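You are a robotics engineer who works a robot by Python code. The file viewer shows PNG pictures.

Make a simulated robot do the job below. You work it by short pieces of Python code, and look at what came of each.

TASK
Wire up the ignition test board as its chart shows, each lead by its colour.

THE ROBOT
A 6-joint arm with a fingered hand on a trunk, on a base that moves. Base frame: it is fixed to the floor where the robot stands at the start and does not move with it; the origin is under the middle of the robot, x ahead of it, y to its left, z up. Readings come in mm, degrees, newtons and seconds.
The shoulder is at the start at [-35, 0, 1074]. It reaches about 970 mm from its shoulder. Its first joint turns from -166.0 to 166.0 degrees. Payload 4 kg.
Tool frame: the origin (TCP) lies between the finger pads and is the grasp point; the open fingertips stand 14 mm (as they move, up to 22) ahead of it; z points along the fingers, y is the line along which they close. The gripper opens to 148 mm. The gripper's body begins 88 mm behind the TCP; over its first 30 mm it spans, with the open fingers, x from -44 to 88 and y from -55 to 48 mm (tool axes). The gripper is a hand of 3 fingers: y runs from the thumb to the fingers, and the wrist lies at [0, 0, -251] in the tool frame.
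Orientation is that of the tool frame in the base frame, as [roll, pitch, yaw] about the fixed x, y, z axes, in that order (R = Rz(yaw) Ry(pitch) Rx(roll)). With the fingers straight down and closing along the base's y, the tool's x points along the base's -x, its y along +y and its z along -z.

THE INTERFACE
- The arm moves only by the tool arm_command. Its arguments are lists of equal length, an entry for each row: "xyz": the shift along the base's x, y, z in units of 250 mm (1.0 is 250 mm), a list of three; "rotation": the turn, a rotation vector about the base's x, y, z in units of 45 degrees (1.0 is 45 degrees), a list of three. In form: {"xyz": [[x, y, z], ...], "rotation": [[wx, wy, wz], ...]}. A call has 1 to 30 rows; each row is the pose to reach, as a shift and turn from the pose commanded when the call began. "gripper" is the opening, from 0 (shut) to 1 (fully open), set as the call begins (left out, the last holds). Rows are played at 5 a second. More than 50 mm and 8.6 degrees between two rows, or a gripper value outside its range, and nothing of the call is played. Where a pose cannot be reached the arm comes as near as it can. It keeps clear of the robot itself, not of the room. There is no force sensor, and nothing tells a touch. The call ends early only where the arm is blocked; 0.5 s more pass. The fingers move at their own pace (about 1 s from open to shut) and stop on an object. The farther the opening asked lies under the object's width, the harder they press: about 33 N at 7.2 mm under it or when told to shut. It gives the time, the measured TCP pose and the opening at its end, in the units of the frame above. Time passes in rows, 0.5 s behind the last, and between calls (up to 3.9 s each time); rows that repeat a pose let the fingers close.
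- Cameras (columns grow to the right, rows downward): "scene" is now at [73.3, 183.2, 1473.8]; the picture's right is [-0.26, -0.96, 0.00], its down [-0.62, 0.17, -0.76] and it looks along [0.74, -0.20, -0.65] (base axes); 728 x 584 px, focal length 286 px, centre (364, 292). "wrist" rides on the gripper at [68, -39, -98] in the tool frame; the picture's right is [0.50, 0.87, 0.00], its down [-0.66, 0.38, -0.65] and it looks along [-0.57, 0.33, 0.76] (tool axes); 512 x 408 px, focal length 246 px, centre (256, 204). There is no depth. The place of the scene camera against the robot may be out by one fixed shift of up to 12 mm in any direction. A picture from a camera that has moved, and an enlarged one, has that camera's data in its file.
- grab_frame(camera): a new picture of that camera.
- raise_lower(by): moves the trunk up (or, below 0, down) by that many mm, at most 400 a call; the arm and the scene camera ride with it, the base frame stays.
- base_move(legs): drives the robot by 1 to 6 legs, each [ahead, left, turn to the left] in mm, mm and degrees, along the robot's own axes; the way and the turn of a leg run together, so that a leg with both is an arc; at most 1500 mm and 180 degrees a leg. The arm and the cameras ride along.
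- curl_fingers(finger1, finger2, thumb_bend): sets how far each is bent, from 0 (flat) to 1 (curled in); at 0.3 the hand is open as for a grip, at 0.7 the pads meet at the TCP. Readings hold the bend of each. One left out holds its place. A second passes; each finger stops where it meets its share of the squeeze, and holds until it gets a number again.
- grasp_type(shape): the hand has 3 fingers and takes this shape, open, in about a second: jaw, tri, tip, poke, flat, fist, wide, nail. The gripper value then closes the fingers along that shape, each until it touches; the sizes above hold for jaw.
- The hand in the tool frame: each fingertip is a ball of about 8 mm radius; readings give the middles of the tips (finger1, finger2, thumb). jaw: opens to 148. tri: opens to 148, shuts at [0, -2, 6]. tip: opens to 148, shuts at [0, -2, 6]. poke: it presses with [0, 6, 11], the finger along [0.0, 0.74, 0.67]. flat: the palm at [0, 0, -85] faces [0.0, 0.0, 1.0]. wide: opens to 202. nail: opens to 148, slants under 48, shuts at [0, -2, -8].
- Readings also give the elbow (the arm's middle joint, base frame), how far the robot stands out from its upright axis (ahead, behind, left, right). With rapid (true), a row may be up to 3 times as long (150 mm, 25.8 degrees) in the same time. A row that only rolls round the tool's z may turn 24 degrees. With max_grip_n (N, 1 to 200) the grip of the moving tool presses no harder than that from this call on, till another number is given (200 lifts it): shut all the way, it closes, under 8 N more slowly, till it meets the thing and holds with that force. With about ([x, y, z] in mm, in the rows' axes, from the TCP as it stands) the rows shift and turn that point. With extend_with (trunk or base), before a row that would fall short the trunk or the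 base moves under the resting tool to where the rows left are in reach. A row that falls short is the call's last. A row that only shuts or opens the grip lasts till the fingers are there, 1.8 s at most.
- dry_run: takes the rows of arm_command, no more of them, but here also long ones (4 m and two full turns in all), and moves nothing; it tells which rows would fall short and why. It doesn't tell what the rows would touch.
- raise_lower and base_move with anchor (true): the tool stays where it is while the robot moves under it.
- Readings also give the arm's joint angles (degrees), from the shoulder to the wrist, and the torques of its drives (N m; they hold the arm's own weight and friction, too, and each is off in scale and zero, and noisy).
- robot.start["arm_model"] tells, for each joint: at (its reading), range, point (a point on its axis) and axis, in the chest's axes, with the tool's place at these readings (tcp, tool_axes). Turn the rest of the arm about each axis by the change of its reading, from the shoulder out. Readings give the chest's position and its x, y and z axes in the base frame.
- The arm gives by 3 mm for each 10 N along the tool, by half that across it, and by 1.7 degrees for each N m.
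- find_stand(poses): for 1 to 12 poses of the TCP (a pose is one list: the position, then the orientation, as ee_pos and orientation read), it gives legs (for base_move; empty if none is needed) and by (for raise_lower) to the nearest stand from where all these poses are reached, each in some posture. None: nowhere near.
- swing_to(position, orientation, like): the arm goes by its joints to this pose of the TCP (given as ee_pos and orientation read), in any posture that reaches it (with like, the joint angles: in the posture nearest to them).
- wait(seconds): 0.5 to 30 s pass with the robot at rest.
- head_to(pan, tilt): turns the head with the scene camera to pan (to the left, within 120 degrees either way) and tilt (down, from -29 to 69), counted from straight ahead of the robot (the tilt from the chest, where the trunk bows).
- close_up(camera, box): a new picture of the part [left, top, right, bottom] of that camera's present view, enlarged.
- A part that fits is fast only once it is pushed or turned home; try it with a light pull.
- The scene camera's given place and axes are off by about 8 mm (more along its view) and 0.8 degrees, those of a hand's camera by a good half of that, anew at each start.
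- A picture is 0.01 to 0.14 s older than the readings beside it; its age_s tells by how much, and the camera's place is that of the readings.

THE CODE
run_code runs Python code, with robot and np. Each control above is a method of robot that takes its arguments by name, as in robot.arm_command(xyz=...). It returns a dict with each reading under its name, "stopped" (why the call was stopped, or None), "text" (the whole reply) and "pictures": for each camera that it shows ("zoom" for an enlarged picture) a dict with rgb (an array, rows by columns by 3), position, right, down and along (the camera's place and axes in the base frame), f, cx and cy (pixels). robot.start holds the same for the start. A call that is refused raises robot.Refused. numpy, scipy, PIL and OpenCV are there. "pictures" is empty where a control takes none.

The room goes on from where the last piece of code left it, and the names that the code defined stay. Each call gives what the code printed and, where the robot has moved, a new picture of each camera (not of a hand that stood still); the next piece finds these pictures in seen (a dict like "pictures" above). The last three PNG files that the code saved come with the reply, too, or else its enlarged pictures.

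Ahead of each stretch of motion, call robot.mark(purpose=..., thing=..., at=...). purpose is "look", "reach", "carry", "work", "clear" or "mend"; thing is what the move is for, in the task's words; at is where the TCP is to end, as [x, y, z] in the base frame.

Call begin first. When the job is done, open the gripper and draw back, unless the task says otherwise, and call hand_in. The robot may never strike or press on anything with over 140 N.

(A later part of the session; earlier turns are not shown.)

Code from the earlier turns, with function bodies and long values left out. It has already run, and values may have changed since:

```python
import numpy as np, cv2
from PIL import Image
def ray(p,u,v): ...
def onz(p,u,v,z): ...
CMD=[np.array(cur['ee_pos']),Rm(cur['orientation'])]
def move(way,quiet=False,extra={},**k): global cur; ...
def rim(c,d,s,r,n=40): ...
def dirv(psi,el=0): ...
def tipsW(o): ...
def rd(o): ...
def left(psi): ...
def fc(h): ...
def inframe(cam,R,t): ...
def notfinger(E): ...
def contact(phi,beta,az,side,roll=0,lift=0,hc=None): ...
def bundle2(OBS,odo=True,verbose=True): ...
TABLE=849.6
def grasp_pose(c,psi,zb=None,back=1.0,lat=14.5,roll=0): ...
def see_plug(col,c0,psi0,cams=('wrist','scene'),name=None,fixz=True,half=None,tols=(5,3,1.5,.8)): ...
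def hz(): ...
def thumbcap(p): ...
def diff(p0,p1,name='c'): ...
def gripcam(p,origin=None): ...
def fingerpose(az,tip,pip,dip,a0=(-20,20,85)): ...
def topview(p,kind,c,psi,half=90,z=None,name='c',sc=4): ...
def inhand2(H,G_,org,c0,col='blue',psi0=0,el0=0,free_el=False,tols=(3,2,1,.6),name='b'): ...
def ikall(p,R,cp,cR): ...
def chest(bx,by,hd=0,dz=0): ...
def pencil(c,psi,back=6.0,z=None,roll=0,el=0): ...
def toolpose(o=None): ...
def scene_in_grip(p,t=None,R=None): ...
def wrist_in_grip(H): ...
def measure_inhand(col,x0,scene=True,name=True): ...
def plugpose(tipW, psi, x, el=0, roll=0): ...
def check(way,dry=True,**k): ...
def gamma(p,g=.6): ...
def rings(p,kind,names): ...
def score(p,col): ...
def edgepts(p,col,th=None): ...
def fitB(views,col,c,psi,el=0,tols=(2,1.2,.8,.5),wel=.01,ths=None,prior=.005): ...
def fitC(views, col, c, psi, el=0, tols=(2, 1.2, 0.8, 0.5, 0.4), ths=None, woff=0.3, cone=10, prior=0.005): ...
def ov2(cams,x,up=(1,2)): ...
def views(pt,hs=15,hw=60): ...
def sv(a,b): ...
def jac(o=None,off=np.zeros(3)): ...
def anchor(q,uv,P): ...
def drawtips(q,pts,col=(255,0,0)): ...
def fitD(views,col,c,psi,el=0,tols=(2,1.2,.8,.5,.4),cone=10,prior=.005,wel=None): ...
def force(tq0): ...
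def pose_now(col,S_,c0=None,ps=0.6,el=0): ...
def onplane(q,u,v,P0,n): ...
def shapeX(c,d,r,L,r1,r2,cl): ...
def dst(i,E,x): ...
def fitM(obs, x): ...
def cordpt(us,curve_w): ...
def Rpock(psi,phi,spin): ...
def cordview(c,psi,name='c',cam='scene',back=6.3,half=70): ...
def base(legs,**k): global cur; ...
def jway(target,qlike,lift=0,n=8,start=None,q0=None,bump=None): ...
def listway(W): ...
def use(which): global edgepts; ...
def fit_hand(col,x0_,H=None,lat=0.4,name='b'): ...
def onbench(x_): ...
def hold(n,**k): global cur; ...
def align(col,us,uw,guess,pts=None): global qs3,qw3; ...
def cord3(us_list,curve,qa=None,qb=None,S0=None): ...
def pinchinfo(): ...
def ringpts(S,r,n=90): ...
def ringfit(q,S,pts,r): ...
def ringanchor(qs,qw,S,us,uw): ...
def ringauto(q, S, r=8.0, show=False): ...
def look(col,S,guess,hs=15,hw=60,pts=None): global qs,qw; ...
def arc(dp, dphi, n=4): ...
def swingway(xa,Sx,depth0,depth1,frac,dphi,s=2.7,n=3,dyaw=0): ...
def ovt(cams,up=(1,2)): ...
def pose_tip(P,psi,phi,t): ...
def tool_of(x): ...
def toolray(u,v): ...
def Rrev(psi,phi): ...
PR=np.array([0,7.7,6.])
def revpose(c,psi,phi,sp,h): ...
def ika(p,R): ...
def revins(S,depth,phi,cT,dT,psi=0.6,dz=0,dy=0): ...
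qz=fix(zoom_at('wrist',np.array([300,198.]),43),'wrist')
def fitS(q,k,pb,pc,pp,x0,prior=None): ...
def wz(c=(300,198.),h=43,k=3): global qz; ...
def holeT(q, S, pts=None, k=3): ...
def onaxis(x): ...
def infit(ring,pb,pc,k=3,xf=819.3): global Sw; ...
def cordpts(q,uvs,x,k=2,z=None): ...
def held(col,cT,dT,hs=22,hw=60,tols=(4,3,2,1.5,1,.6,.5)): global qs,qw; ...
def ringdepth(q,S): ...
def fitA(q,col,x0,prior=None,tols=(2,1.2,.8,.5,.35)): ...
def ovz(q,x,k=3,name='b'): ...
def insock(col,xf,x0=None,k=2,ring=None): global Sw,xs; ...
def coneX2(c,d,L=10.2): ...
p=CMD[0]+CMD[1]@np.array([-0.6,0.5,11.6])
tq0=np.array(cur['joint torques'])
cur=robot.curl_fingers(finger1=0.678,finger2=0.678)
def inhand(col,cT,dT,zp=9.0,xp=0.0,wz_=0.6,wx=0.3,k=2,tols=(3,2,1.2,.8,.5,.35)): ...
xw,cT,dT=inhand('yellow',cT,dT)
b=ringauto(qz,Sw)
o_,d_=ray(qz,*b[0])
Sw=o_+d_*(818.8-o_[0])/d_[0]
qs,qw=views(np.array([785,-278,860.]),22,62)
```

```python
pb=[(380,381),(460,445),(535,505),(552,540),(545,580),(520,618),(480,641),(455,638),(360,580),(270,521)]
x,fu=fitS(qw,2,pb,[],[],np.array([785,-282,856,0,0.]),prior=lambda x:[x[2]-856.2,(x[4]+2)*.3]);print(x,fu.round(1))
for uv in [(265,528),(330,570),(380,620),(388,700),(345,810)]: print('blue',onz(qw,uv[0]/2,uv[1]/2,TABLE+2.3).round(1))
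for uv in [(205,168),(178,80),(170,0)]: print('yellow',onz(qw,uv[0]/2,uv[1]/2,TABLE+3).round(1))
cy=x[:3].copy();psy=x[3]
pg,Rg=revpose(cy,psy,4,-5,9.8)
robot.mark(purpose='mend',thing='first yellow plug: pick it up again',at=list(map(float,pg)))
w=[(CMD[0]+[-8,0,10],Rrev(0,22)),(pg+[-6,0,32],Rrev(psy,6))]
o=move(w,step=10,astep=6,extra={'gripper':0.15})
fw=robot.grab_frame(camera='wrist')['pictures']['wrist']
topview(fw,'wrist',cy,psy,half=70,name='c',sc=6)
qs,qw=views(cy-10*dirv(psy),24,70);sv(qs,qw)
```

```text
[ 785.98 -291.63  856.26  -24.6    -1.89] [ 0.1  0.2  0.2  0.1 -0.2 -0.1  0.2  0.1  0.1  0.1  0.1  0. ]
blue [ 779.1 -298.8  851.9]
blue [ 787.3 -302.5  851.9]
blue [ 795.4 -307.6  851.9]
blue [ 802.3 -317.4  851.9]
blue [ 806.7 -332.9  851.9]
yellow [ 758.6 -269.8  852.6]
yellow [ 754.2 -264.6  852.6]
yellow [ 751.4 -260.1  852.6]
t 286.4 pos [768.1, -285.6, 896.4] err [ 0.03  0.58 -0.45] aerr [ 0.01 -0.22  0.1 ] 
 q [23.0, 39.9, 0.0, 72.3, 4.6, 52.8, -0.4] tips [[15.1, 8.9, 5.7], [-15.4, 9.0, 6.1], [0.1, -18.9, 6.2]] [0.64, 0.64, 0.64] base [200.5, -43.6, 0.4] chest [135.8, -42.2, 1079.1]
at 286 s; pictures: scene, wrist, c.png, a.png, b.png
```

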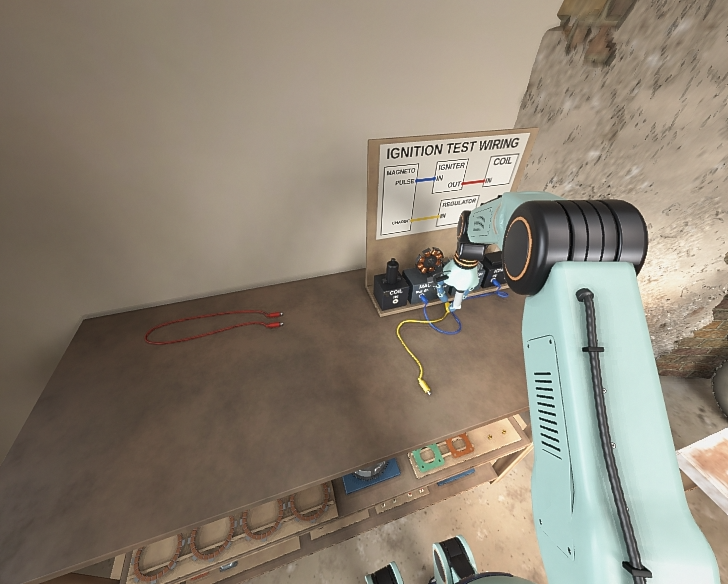

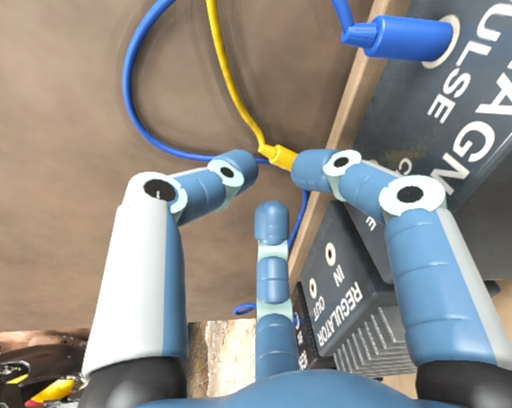

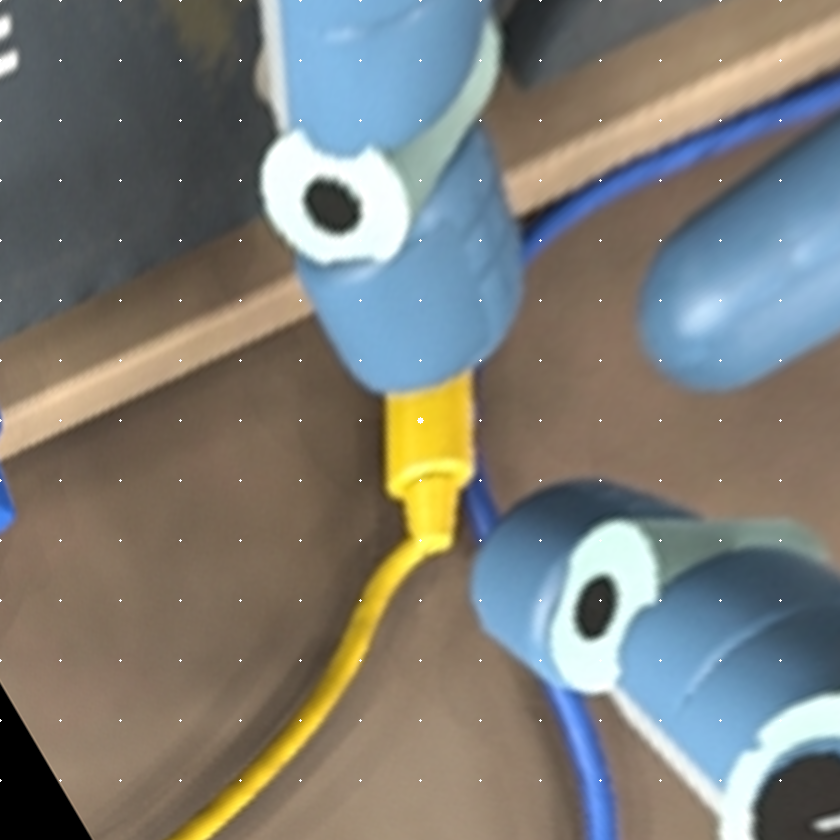

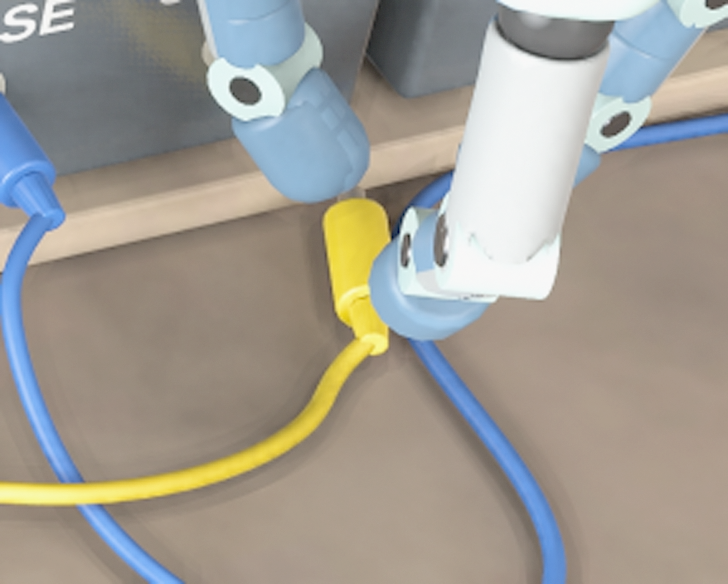

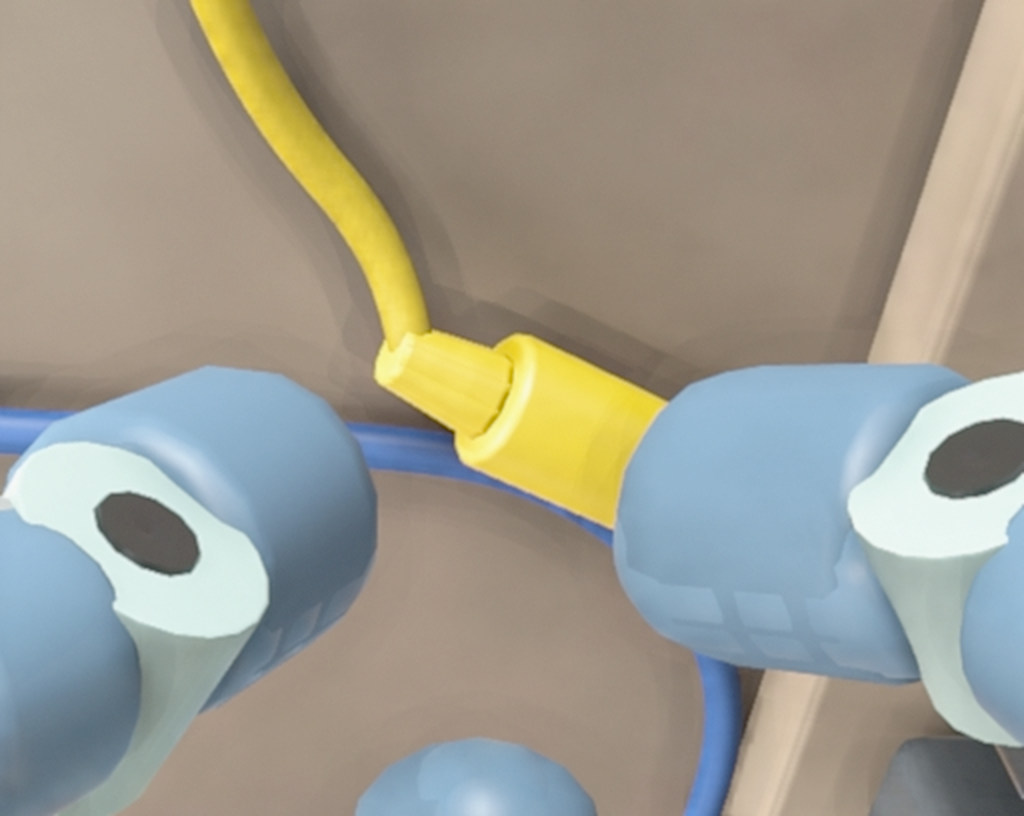

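```python
r=fitD([qw,qs],'yellow',cy,psy,-2,tols=(3,2,1.5,1,.6,.5),cone=10.2);print(r);cy=r[0][:3].copy();psy=r[0][3]
cur=robot.curl_fingers(finger1=0.678,finger2=0.678,thumb_bend=0.612);rd(cur)
off=CMD[0]-np.array(cur['ee_pos'])
P=np.r_[cy[:2],TABLE+17.5]-6*dirv(psy);R=Rrev(psy+7,8);p=P-R@PR+off
o=move([(p+[0,0,8],R),(p,R)],step=7,astep=4);tq0=np.array(cur['joint torques']);print(tipsW(cur)[:,2]-TABLE)
qs,qw=views(cy-6*dirv(psy),22,60)
r=fitD([qw,qs],'yellow',cy,psy,-2,tols=(3,2,1.5,1,.6,.5),cone=10.2);print(r);tool_of(r[0]);ov2([qs,qw],r[0])
```

```text
(array([ 787.08, -293.26,  853.13,  -23.07,    1.28]), 0.19, [251, 271])
287.3 [0.67, 0.67, 0.61] [[11.6, 7.2, 6.5], [-12.3, 7.3, 6.7], [-0.3, -23.9, 6.3]]
t 288.6 pos [772.9, -290.1, 872.1] err [-0.6  -0.85 -0.22] aerr [ 0.12  0.07 -0.13] 
 q [23.4, 41.6, 0.0, 73.6, 6.5, 48.1, -10.4] tips [[11.6, 7.2, 6.5], [-12.3, 7.3, 6.7], [-0.3, -23.9, 6.3]] [0.67, 0.67, 0.61] base [200.5, -43.6, 0.4] chest [135.6, -42.1, 1079.1]
[17.07 16.85 12.97]
(array([ 784.72, -291.29,  855.34,  -22.93,    0.92]), 0.15, [333, 206])
plug in tool [ 2.12  9.27 18.22] [-0.12  0.99  0.12] tip above bench 6.10300476870168
at 289 s; pictures: scene, wrist, a.png, b.png
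```

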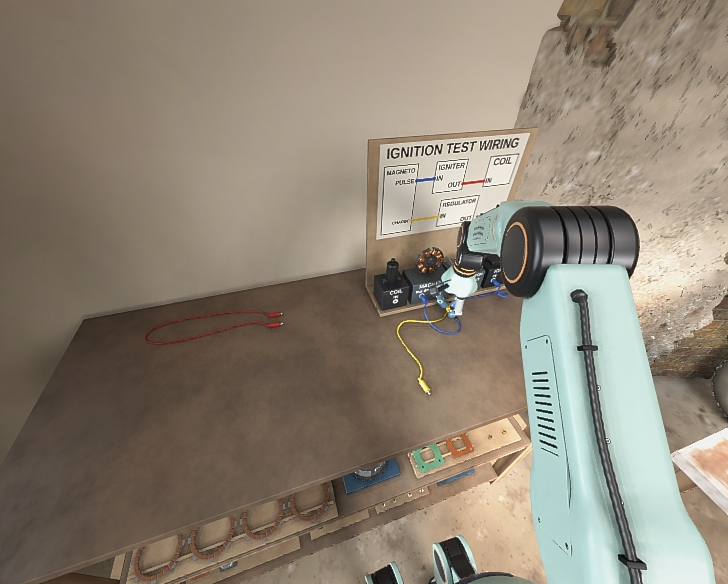

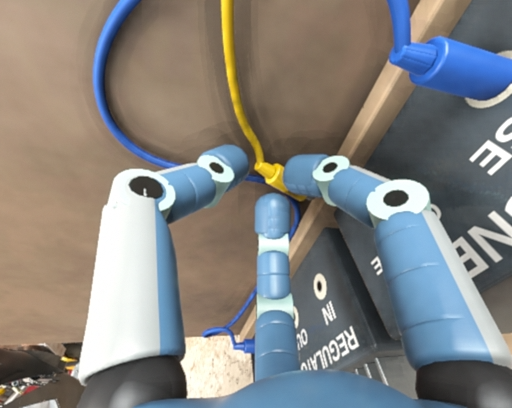

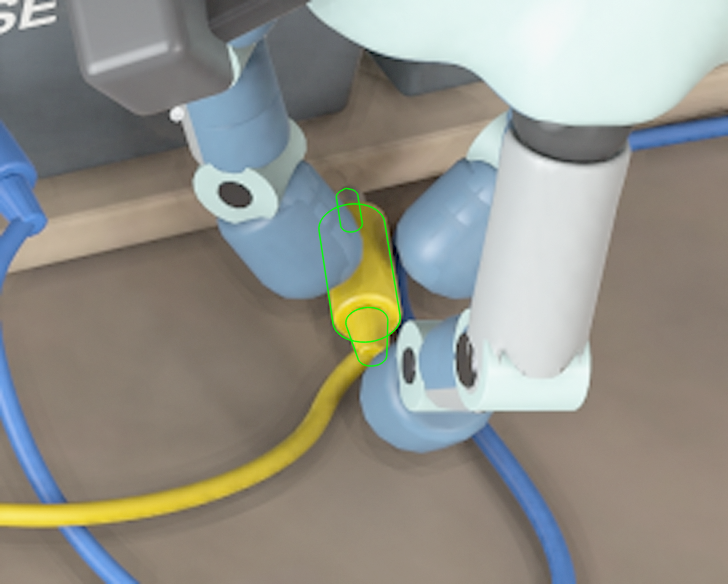

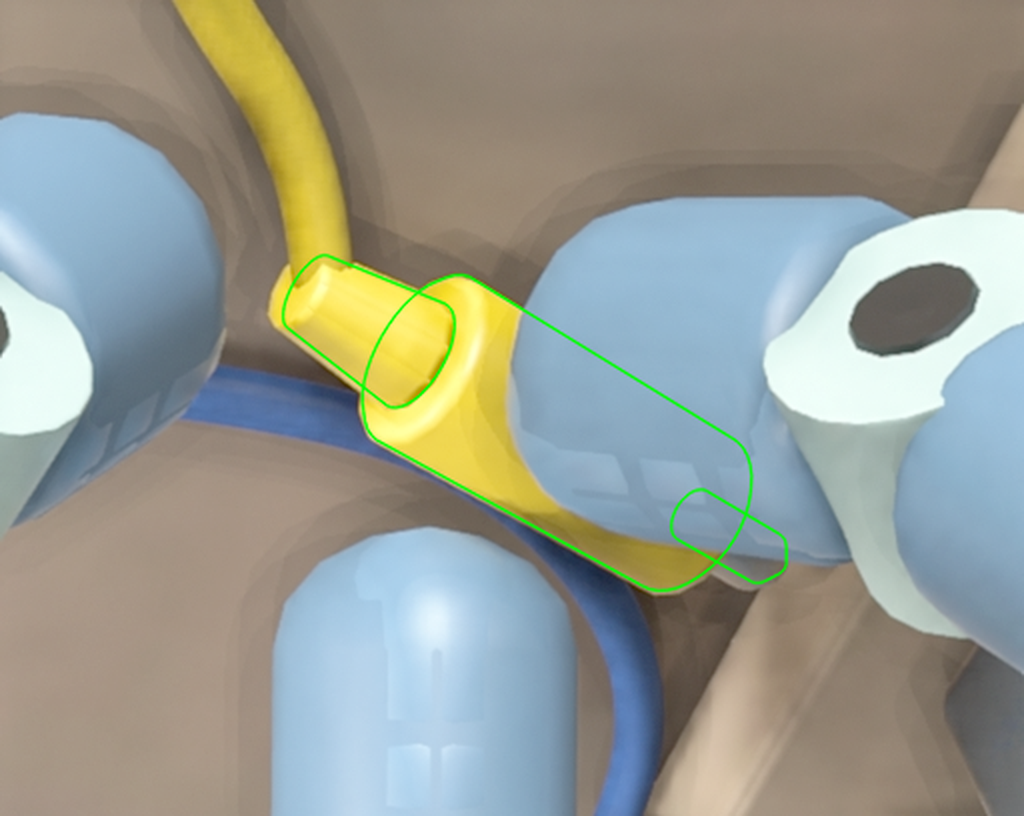

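```python
P0=CMD[0]+CMD[1]@PR;psh=psy+7
P1=P0+2.0*left(psh)-2.0*dirv(psh)+[0,0,-4.2];R1=Rrev(psh-2,5.5)
P2=P1+[-12,10,0];R2=Rrev(-13,4)
P3=P1+[-27,30,0];R3=Rrev(-5,3)
o=move([(P1-R1@PR,R1)],step=2.2,astep=2);print(force(tq0),tipsW(cur)[:,2]-TABLE)
o=move([(P2-R2@PR,R2),(P3-R3@PR,R3)],step=7,astep=3);print(force(tq0),tipsW(cur)[:,2]-TABLE)
cy=P3+4*dirv(-5);cy[2]=856.3
qs,qw=views(cy-6*dirv(-5),26,70);sv(qs,qw)
```

```text
t 289.6 pos [770.9, -286.5, 869.1] err [-1.53  0.06  0.62] aerr [ 0.13 -0.25 -0.03] 
 q [23.0, 43.0, 0.0, 71.1, 5.5, 51.4, -7.4] tips [[11.6, 7.2, 6.5], [-12.3, 7.3, 6.7], [-0.3, -23.9, 6.3]] [0.67, 0.67, 0.61] base [200.5, -43.6, 0.4] chest [135.7, -42.1, 1079.1]
[0.6 0.7 0.1] [13.79 13.52 10.86]
t 291.3 pos [745.0, -260.5, 867.7] err [-0.29 -2.09 -1.14] aerr [-0.1   0.01  0.1 ] 
 q [21.6, 39.4, 0.0, 78.0, 5.5, 50.9, -19.4] tips [[11.6, 7.2, 6.5], [-12.3, 7.3, 6.7], [-0.3, -23.9, 6.3]] [0.67, 0.67, 0.61] base [200.5, -43.6, 0.4] chest [135.7, -42.1, 1079.1]
[ 0.   0.9 -1.4] [11.97 11.81 10.56]
at 291 s; pictures: scene, wrist, a.png, b.png
```

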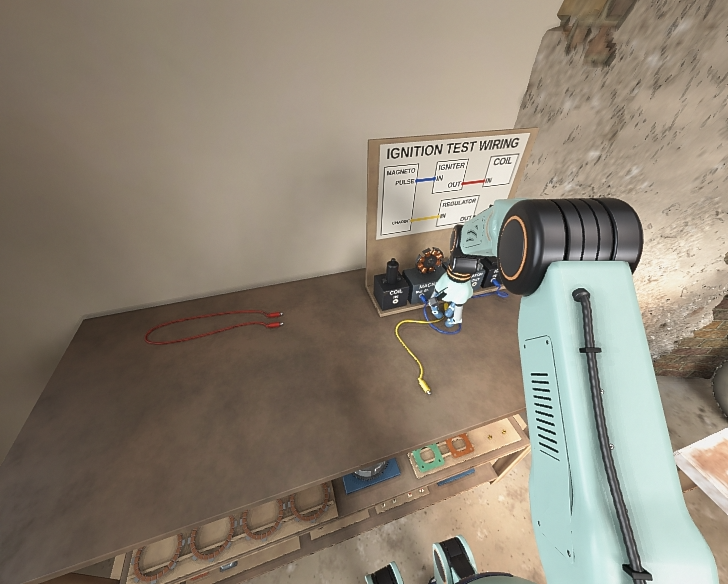

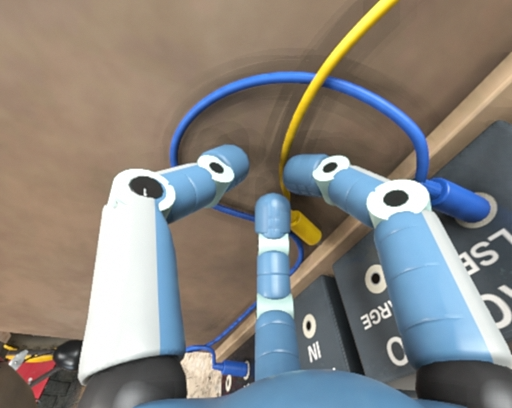

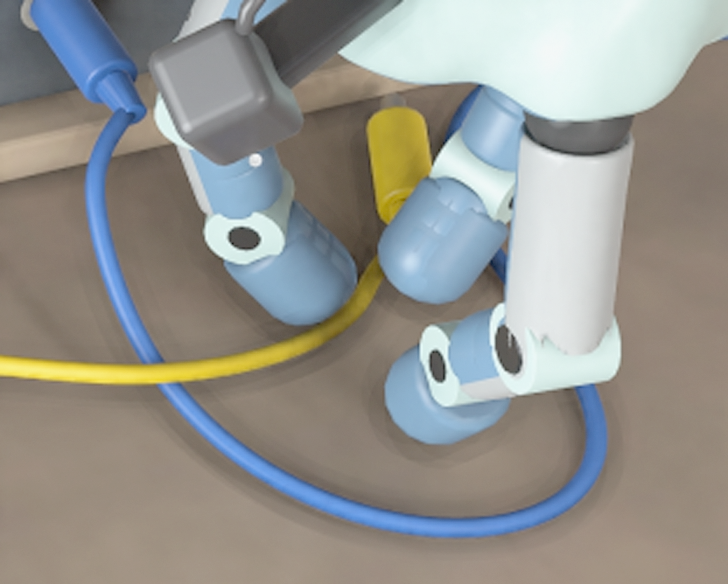

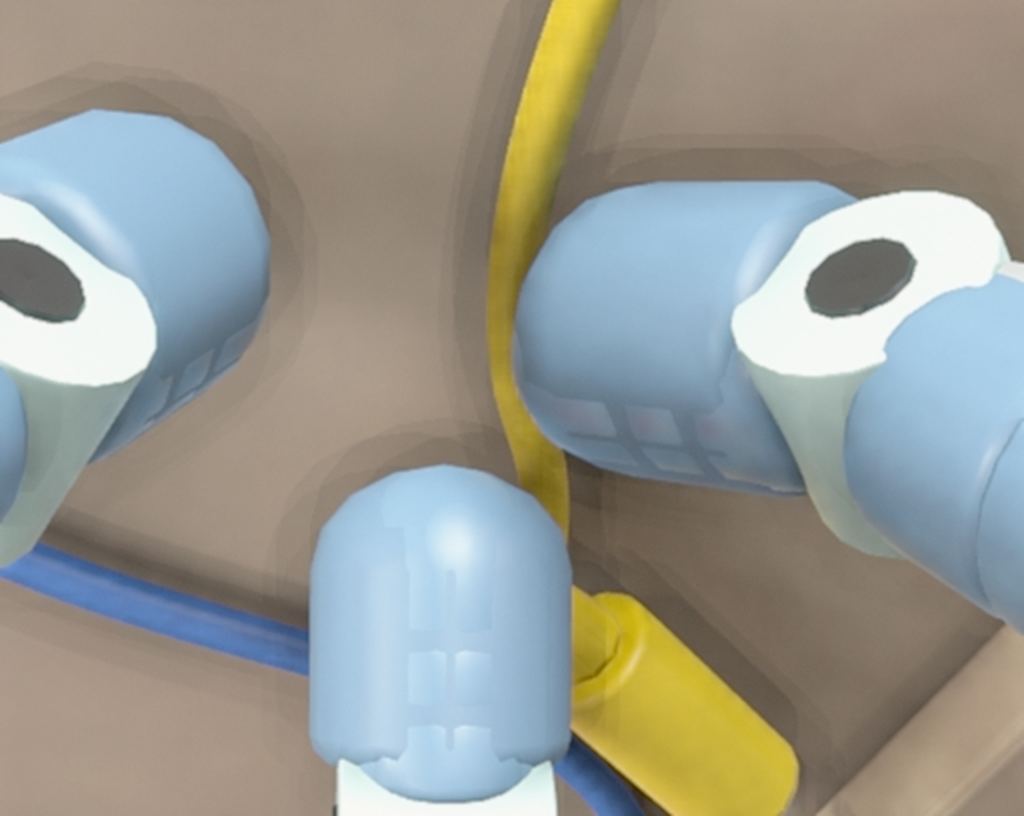

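```python
cy=np.array([785.0,-291.4,855.9]);psy=-23.0
cur=robot.curl_fingers(finger1=0.642,finger2=0.642);rd(cur)
P1=np.r_[cy[:2],TABLE+11.3]-5.5*dirv(psy)-np.array([-1.0,-0.6,0]);R1=Rrev(psy+3,3)
w=[(CMD[0]+[3,-3,10],CMD[1]),(P1-R1@PR+[0,0,11],R1),(P1-R1@PR,R1)]
o=move(w,step=8,astep=5);print(force(tq0),tipsW(cur)[:,2]-TABLE)
qs,qw=views(cy-6*dirv(psy),22,60)
r=fitD([qw,qs],'yellow',cy,psy,0,tols=(3,2,1.5,1,.6,.5),cone=10.2);print(r);tool_of(r[0]);ov2([qs,qw],r[0])
```

```text
292.2 [0.64, 0.64, 0.61] [[16.1, 9.7, 6.0], [-16.6, 8.6, 5.3], [0.4, -24.7, 5.5]]
t 294.3 pos [773.0, -287.1, 866.7] err [-0.42 -1.19  0.21] aerr [0.03 0.09 0.3 ] 
 q [22.7, 45.3, 0.0, 66.8, 4.6, 56.3, -4.9] tips [[16.1, 9.7, 6.0], [-16.6, 8.6, 5.3], [0.4, -24.7, 5.5]] [0.64, 0.64, 0.61] base [200.5, -43.6, 0.4] chest [135.7, -42.1, 1079.1]
[-0.4  0.3  1.2] [11.6  12.24 10.36]
(array([ 786.95, -294.04,  850.56,   -7.24,   18.82]), 0.25, [131, 56])
plug in tool [-1.83 14.64 16.9 ] [ 0.2   0.94 -0.28] tip above bench 8.350216708520065
at 294 s; pictures: scene, wrist, a.png, b.png
```

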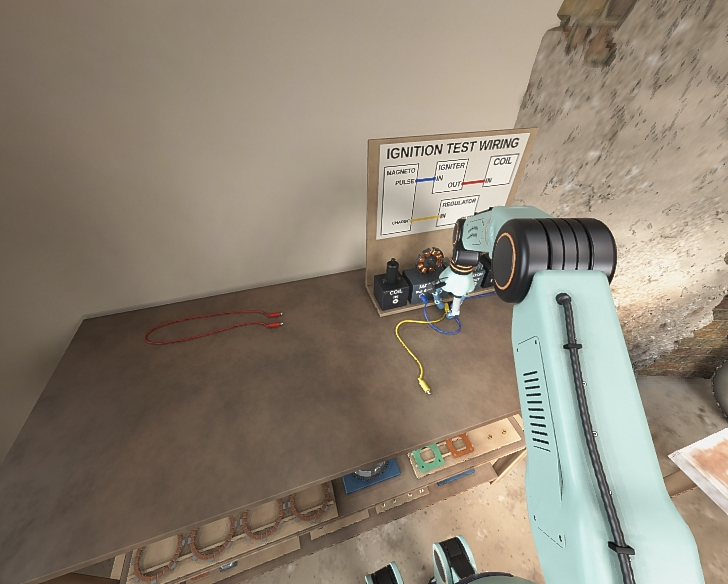

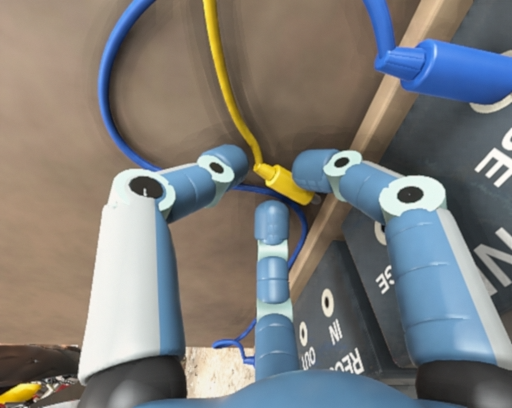

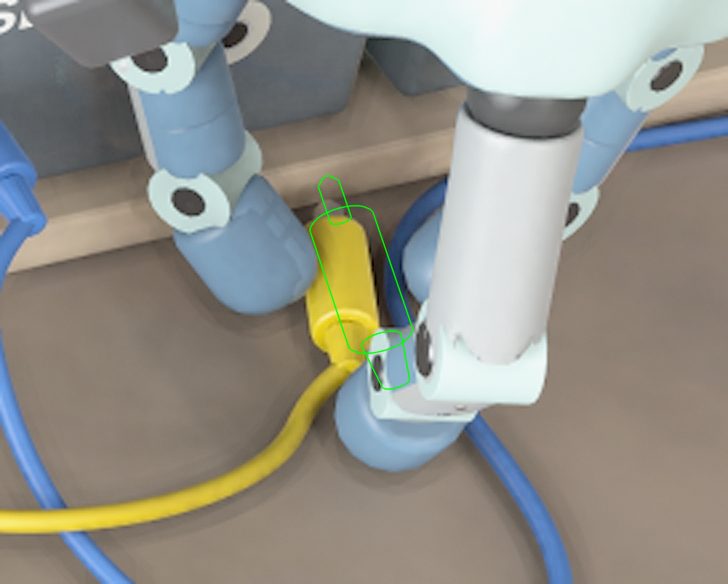

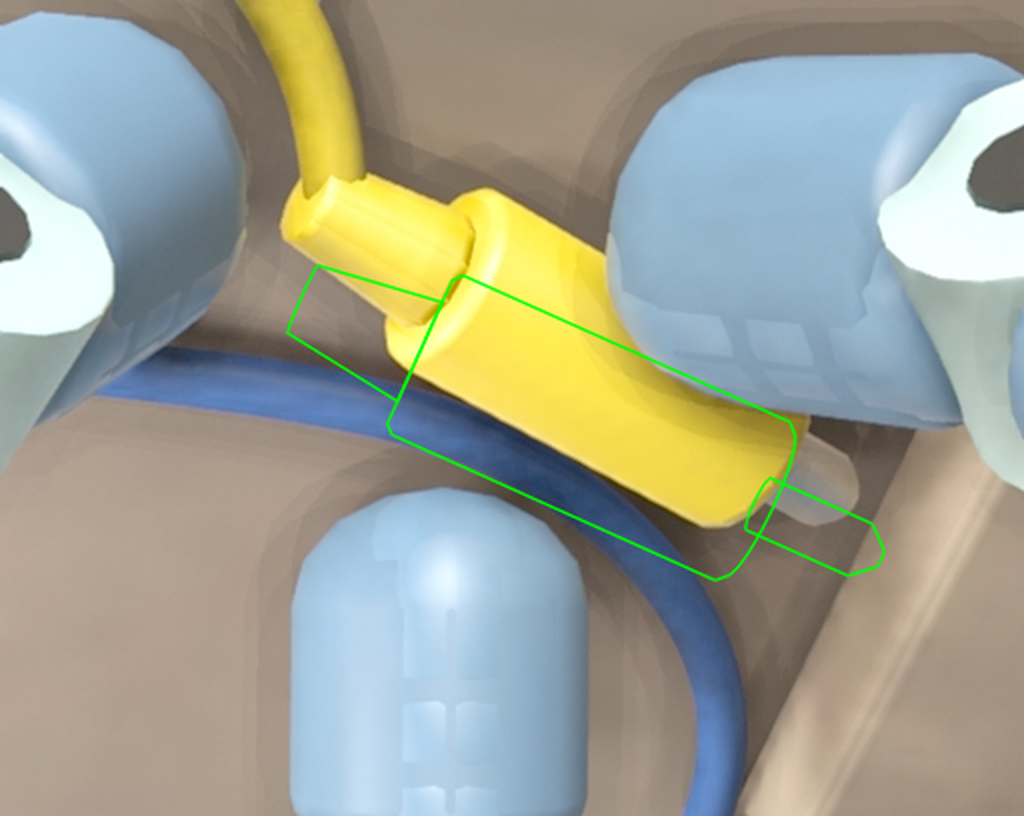

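```python
x,e,n=fitA(qw,'yellow',np.r_[cy+4*left(psy)-1*dirv(psy),psy,0],prior=lambda x:[(x[2]-855.9)*.7],tols=(4,3,2,1.2,.8,.5));print(x,e,n);cT,dT=tool_of(x);ov2([qs,qw],x)
for uv in [(250,385),(400,410),(520,460),(620,525)]:
    P=onz(qw,uv[0]/2,uv[1]/2,TABLE+2.3);v=P-x[:3];print('blue along',round(v@dirv(x[3]),1),'left',round(v@left(x[3]),1))
```

```text
[ 783.62 -283.71  857.03  -25.37   -1.61] 0.109 475
plug in tool [ 6.77  8.36 10.11] [-0.1   0.99  0.08] tip above bench 6.7862464940843665
blue along -15.0 left -17.4
blue along -5.3 left -13.3
blue along 4.5 left -12.1
blue along 14.5 left -12.8
at 294 s; pictures: a.png, b.png
```

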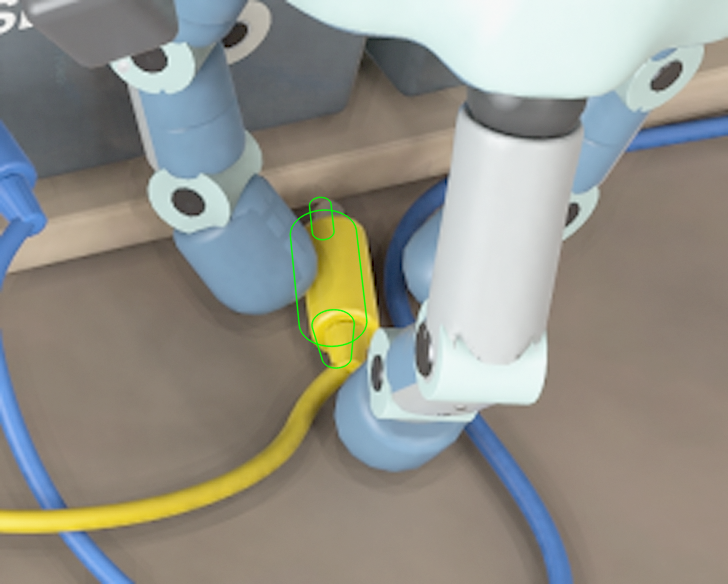

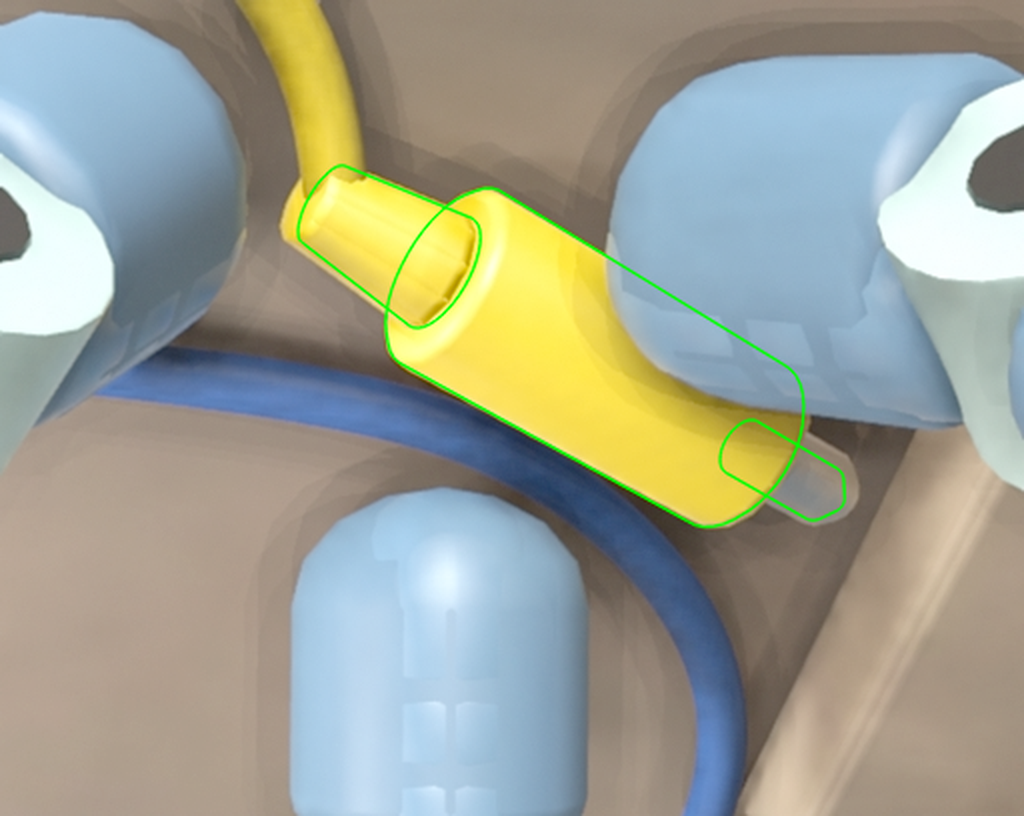

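```python
p=CMD[0]+CMD[1]@np.array([4.5,-3.2,0.4])
o=move([(p,CMD[1])],step=3)
cur=robot.curl_fingers(finger1=0.686,finger2=0.686);rd(cur);print(force(tq0),tipsW(cur)[:,2]-TABLE)
wz((290,194),56,2)
xw,cT,dT=inhand('yellow',np.array([0.5,12,11.]),np.array([-0.05,0.995,0.07]),zp=10.5,wz_=.3)
```

```text
t 295.3 pos [772.1, -280.7, 866.1] err [ 0.13 -0.1   0.18] aerr [ 0.07  0.19 -0.1 ] 
 q [22.3, 44.6, 0.0, 68.1, 4.5, 55.5, -4.0] tips [[16.1, 9.7, 6.0], [-16.6, 8.6, 5.3], [-0.2, -23.7, 6.2]] [0.64, 0.64, 0.61] base [200.5, -43.6, 0.4] chest [135.7, -42.2, 1079.1]
296.5 [0.68, 0.68, 0.61] [[11.2, 3.4, 6.8], [-10.9, 4.8, 5.7], [-0.2, -23.7, 6.2]]
[-0.4  0.3 -1.2] [10.38 11.55  9.61]
plug [ 780.72 -281.73  856.72  -22.55   -0.07] 0.116 392
plug in tool [ 1.89  7.87 10.3 ] [-0.04  1.    0.05] tip above bench 7.089251840109
cone end in tool [  2.8  -15.28   9.09]
at 296 s; pictures: scene, wrist, b.png
```

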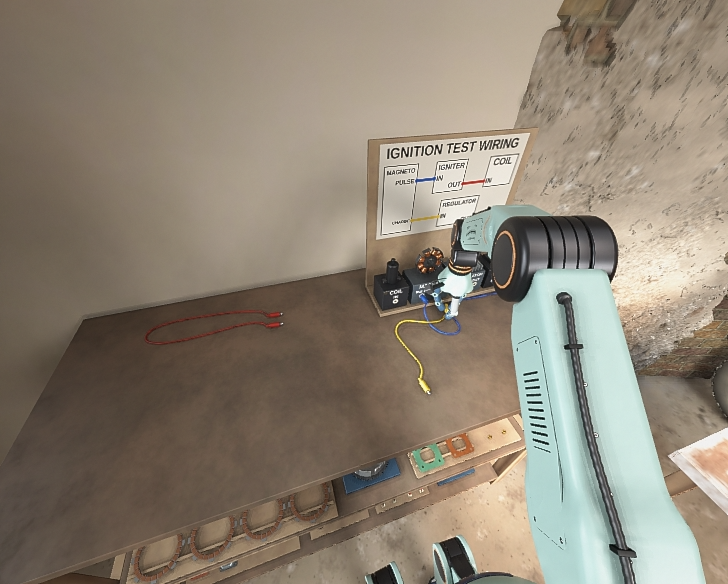

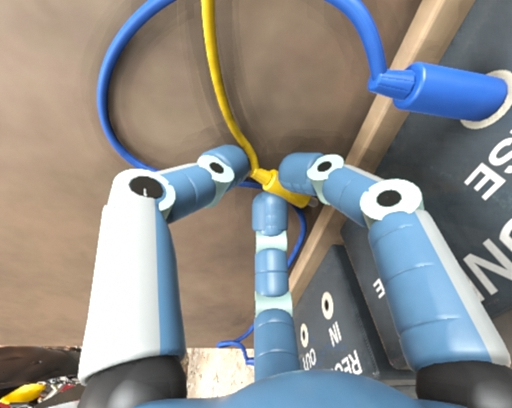

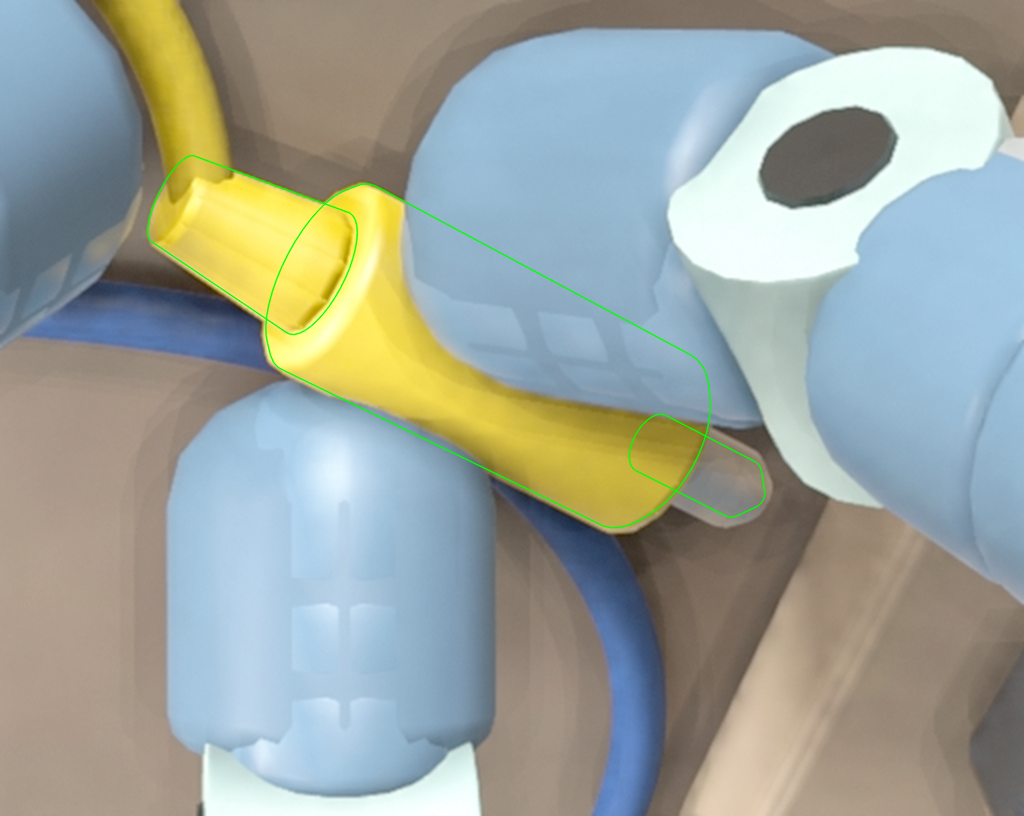

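```python
robot.mark(purpose='carry',thing='first yellow plug to MAGNETO CHARGE',at=[782.,-276.,899.])
p0=CMD[0].copy()
o=move([(p0+[0,0,1.5],CMD[1]),(p0+[-0.3,0.3,4],CMD[1]),(p0+[-2,2,9],CMD[1]),(p0+[-6,6,17],CMD[1])],step=5)
wz((290,194),56,2)
xw,cT,dT=inhand('yellow',cT,dT,zp=10,wz_=.3)
```

```text
t 297.9 pos [765.1, -274.9, 882.2] err [-0.87 -0.3  -0.72] aerr [ 0.03  0.09 -0.3 ] 
 q [22.1, 42.1, 0.0, 70.1, 4.4, 56.0, -3.7] tips [[10.1, 4.5, 6.8], [-9.7, 4.9, 6.4], [-0.2, -23.7, 6.2]] [0.68, 0.69, 0.61] base [200.5, -43.6, 0.4] chest [135.7, -42.2, 1079.1]
plug [ 775.21 -276.89  871.37  -21.8     1.31] 0.103 347
plug in tool [ 1.64  9.61 11.33] [-0.03  1.    0.03] tip above bench 22.295283694411637
cone end in tool [  2.25 -13.57  10.68]
at 298 s; pictures: scene, wrist, b.png
```

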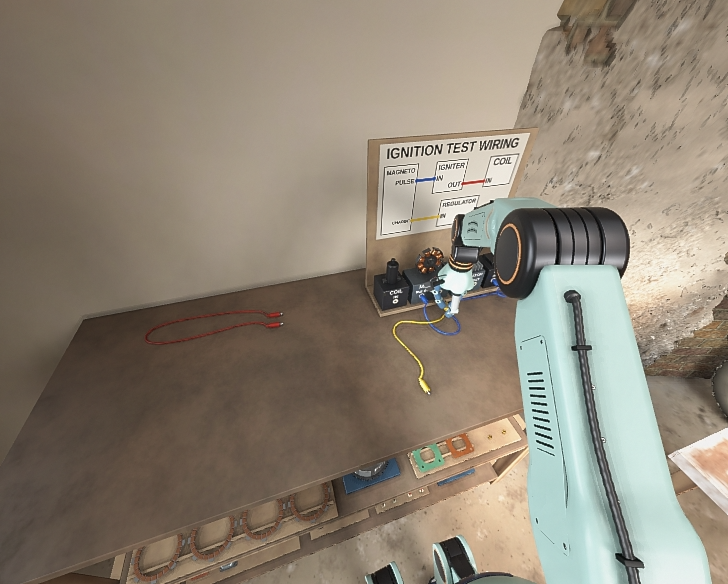

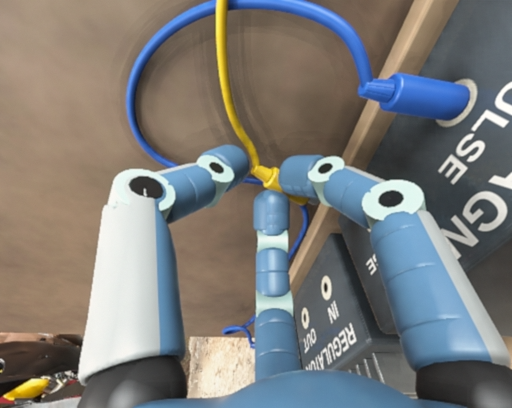

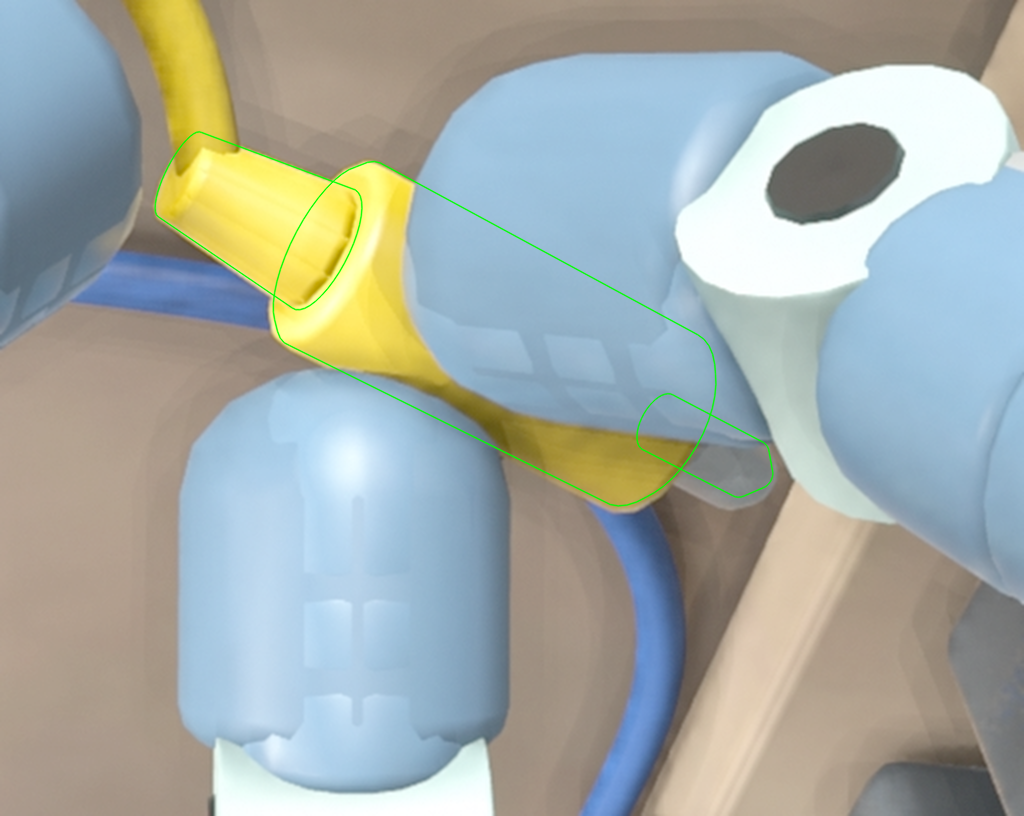

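```python
P=np.array([750,-258,TABLE+13.0]);R=Rrev(-8,0)
robot.mark(purpose='mend',thing='first yellow plug: grip it lower',at=list(map(float,P-R@PR)))
o=move([(CMD[0]+[-10,8,-4],Rrev(-15,2)),(P-R@PR+[0,0,3],R),(P-R@PR,R)],step=7,astep=4);print(tipsW(cur)[:,2]-TABLE)
wz((285,190),62,2)
t,Rt=toolpose();c0=t+Rt@np.array([1,10,13.])
x,e,n=fitA(qz,'yellow',np.r_[c0[:2],856,-10,0],prior=lambda x:[(x[2]-856)*.7],tols=(4,3,2,1.2,.8,.5));print(x,e,n);cT,dT=tool_of(x);ovz(qz,x,2)
qs,_=views(c0,24,60);Image.fromarray(gamma(qs)).save('a.png')
```

```text
t 299.4 pos [742.8, -257.1, 867.4] err [ 0.43 -0.17 -1.2 ] aerr [ 0.04 -0.41 -0.  ] 
 q [21.3, 40.5, 0.0, 75.7, 4.5, 54.7, -15.4] tips [[10.2, 5.1, 5.0], [-9.9, 4.5, 5.5], [-0.2, -23.7, 6.2]] [0.68, 0.69, 0.61] base [200.5, -43.6, 0.4] chest [135.5, -42.1, 1079.1]
[12.85 12.31 11.43]
[ 752.08 -258.44  854.62   -2.17   13.9 ] 0.195 327
plug in tool [-0.06  9.28 12.85] [ 0.1   0.97 -0.23] tip above bench 10.521653466446992
at 299 s; pictures: scene, wrist, b.png, a.png
```

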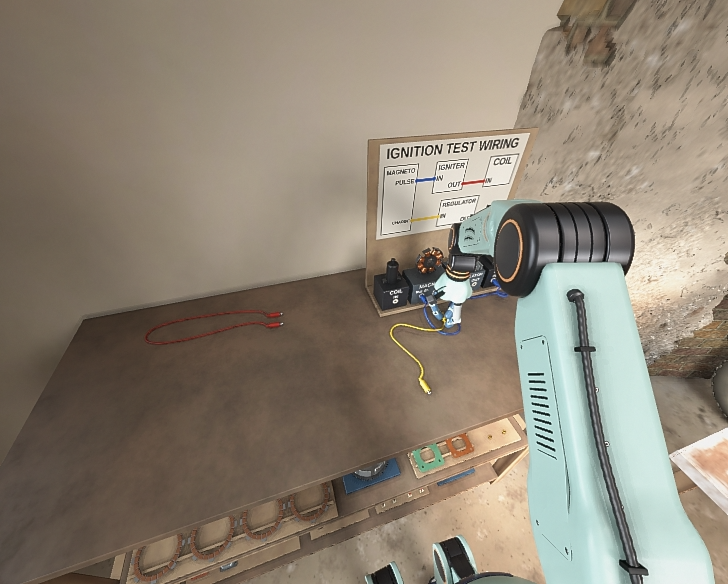

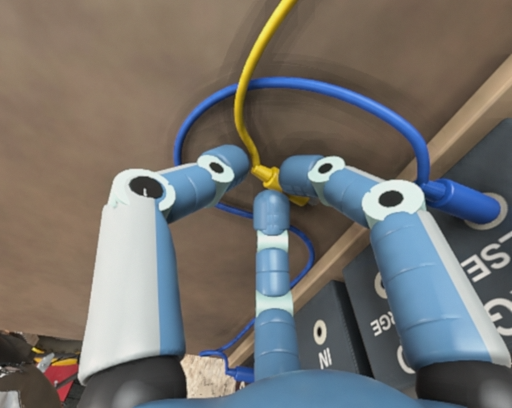

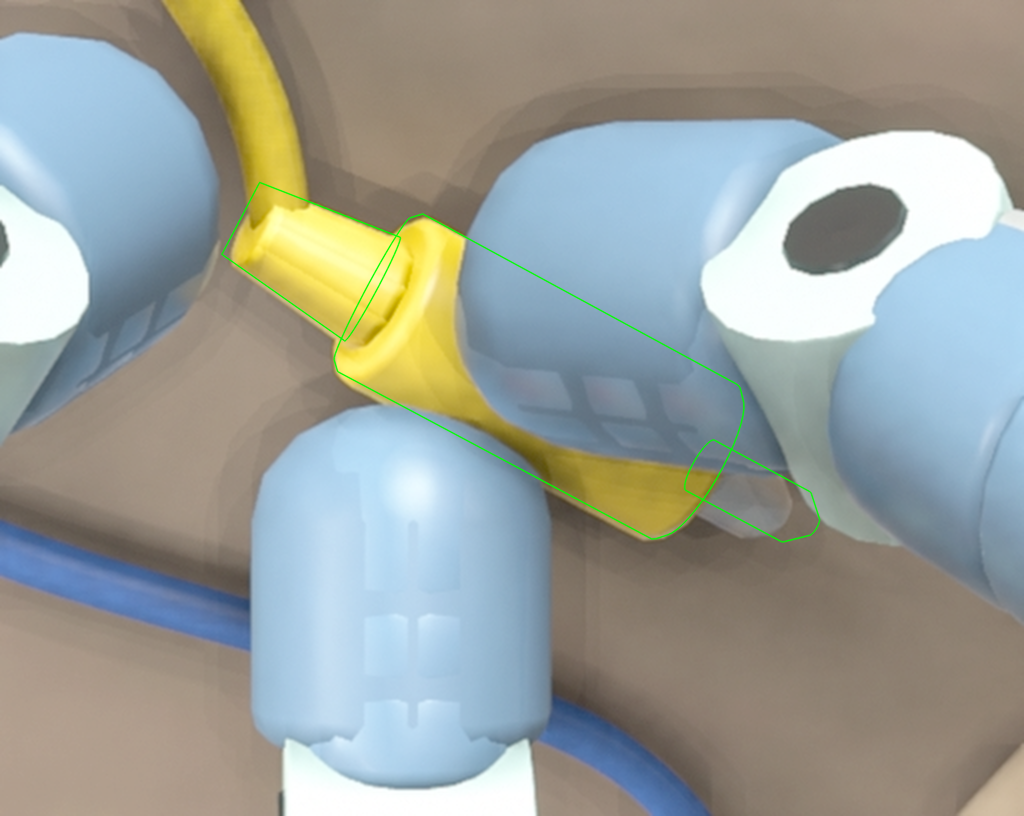

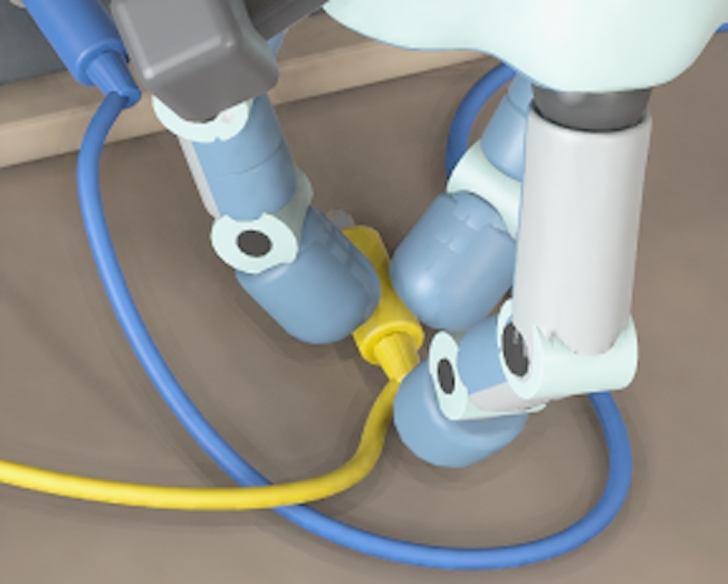

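```python
cur=robot.curl_fingers(finger1=0.65,finger2=0.65);rd(cur);tq0=np.array(cur['joint torques'])
o=move([(CMD[0]+[0,0,-1.9],CMD[1])],step=1.2);print(force(tq0),tipsW(cur)[:,2]-TABLE)
wz((290,194),56,2);t,Rt=toolpose();c0=t+Rt@np.array([1,9,9.5])
x,e,n=fitA(qz,'yellow',np.r_[c0[:2],856,-10,0],prior=lambda x:[(x[2]-856)*.7,(x[4]+1)*.15],tols=(4,3,2,1.2,.8,.5));print(x,e,n);cT,dT=tool_of(x);ovz(qz,x,2);print(cT-23.2*dT)
```

```text
300.3 [0.65, 0.65, 0.61] [[15.1, 8.8, 5.2], [-14.8, 8.9, 4.5], [-0.2, -23.7, 6.2]]
t 301.1 pos [741.8, -256.6, 867.0] err [-0.57  0.33  0.3 ] aerr [ 0.06 -0.31 -0.1 ] 
 q [21.3, 40.7, 0.0, 75.7, 4.5, 54.5, -15.3] tips [[15.1, 8.8, 5.2], [-14.8, 8.9, 4.5], [-0.2, -23.7, 6.2]] [0.65, 0.65, 0.61] base [200.5, -43.6, 0.4] chest [135.6, -42.1, 1079.1]
[ 0.7  0.5 -0.4] [12.27 12.92 11.08]
[ 752.25 -259.    857.39  -15.45   -0.62] 0.111 513
plug in tool [-0.92 10.63  9.66] [-0.13  0.99  0.02] tip above bench 7.545311056489595
[  2.04 -12.37   9.3 ]
at 301 s; pictures: scene, wrist, b.png
```

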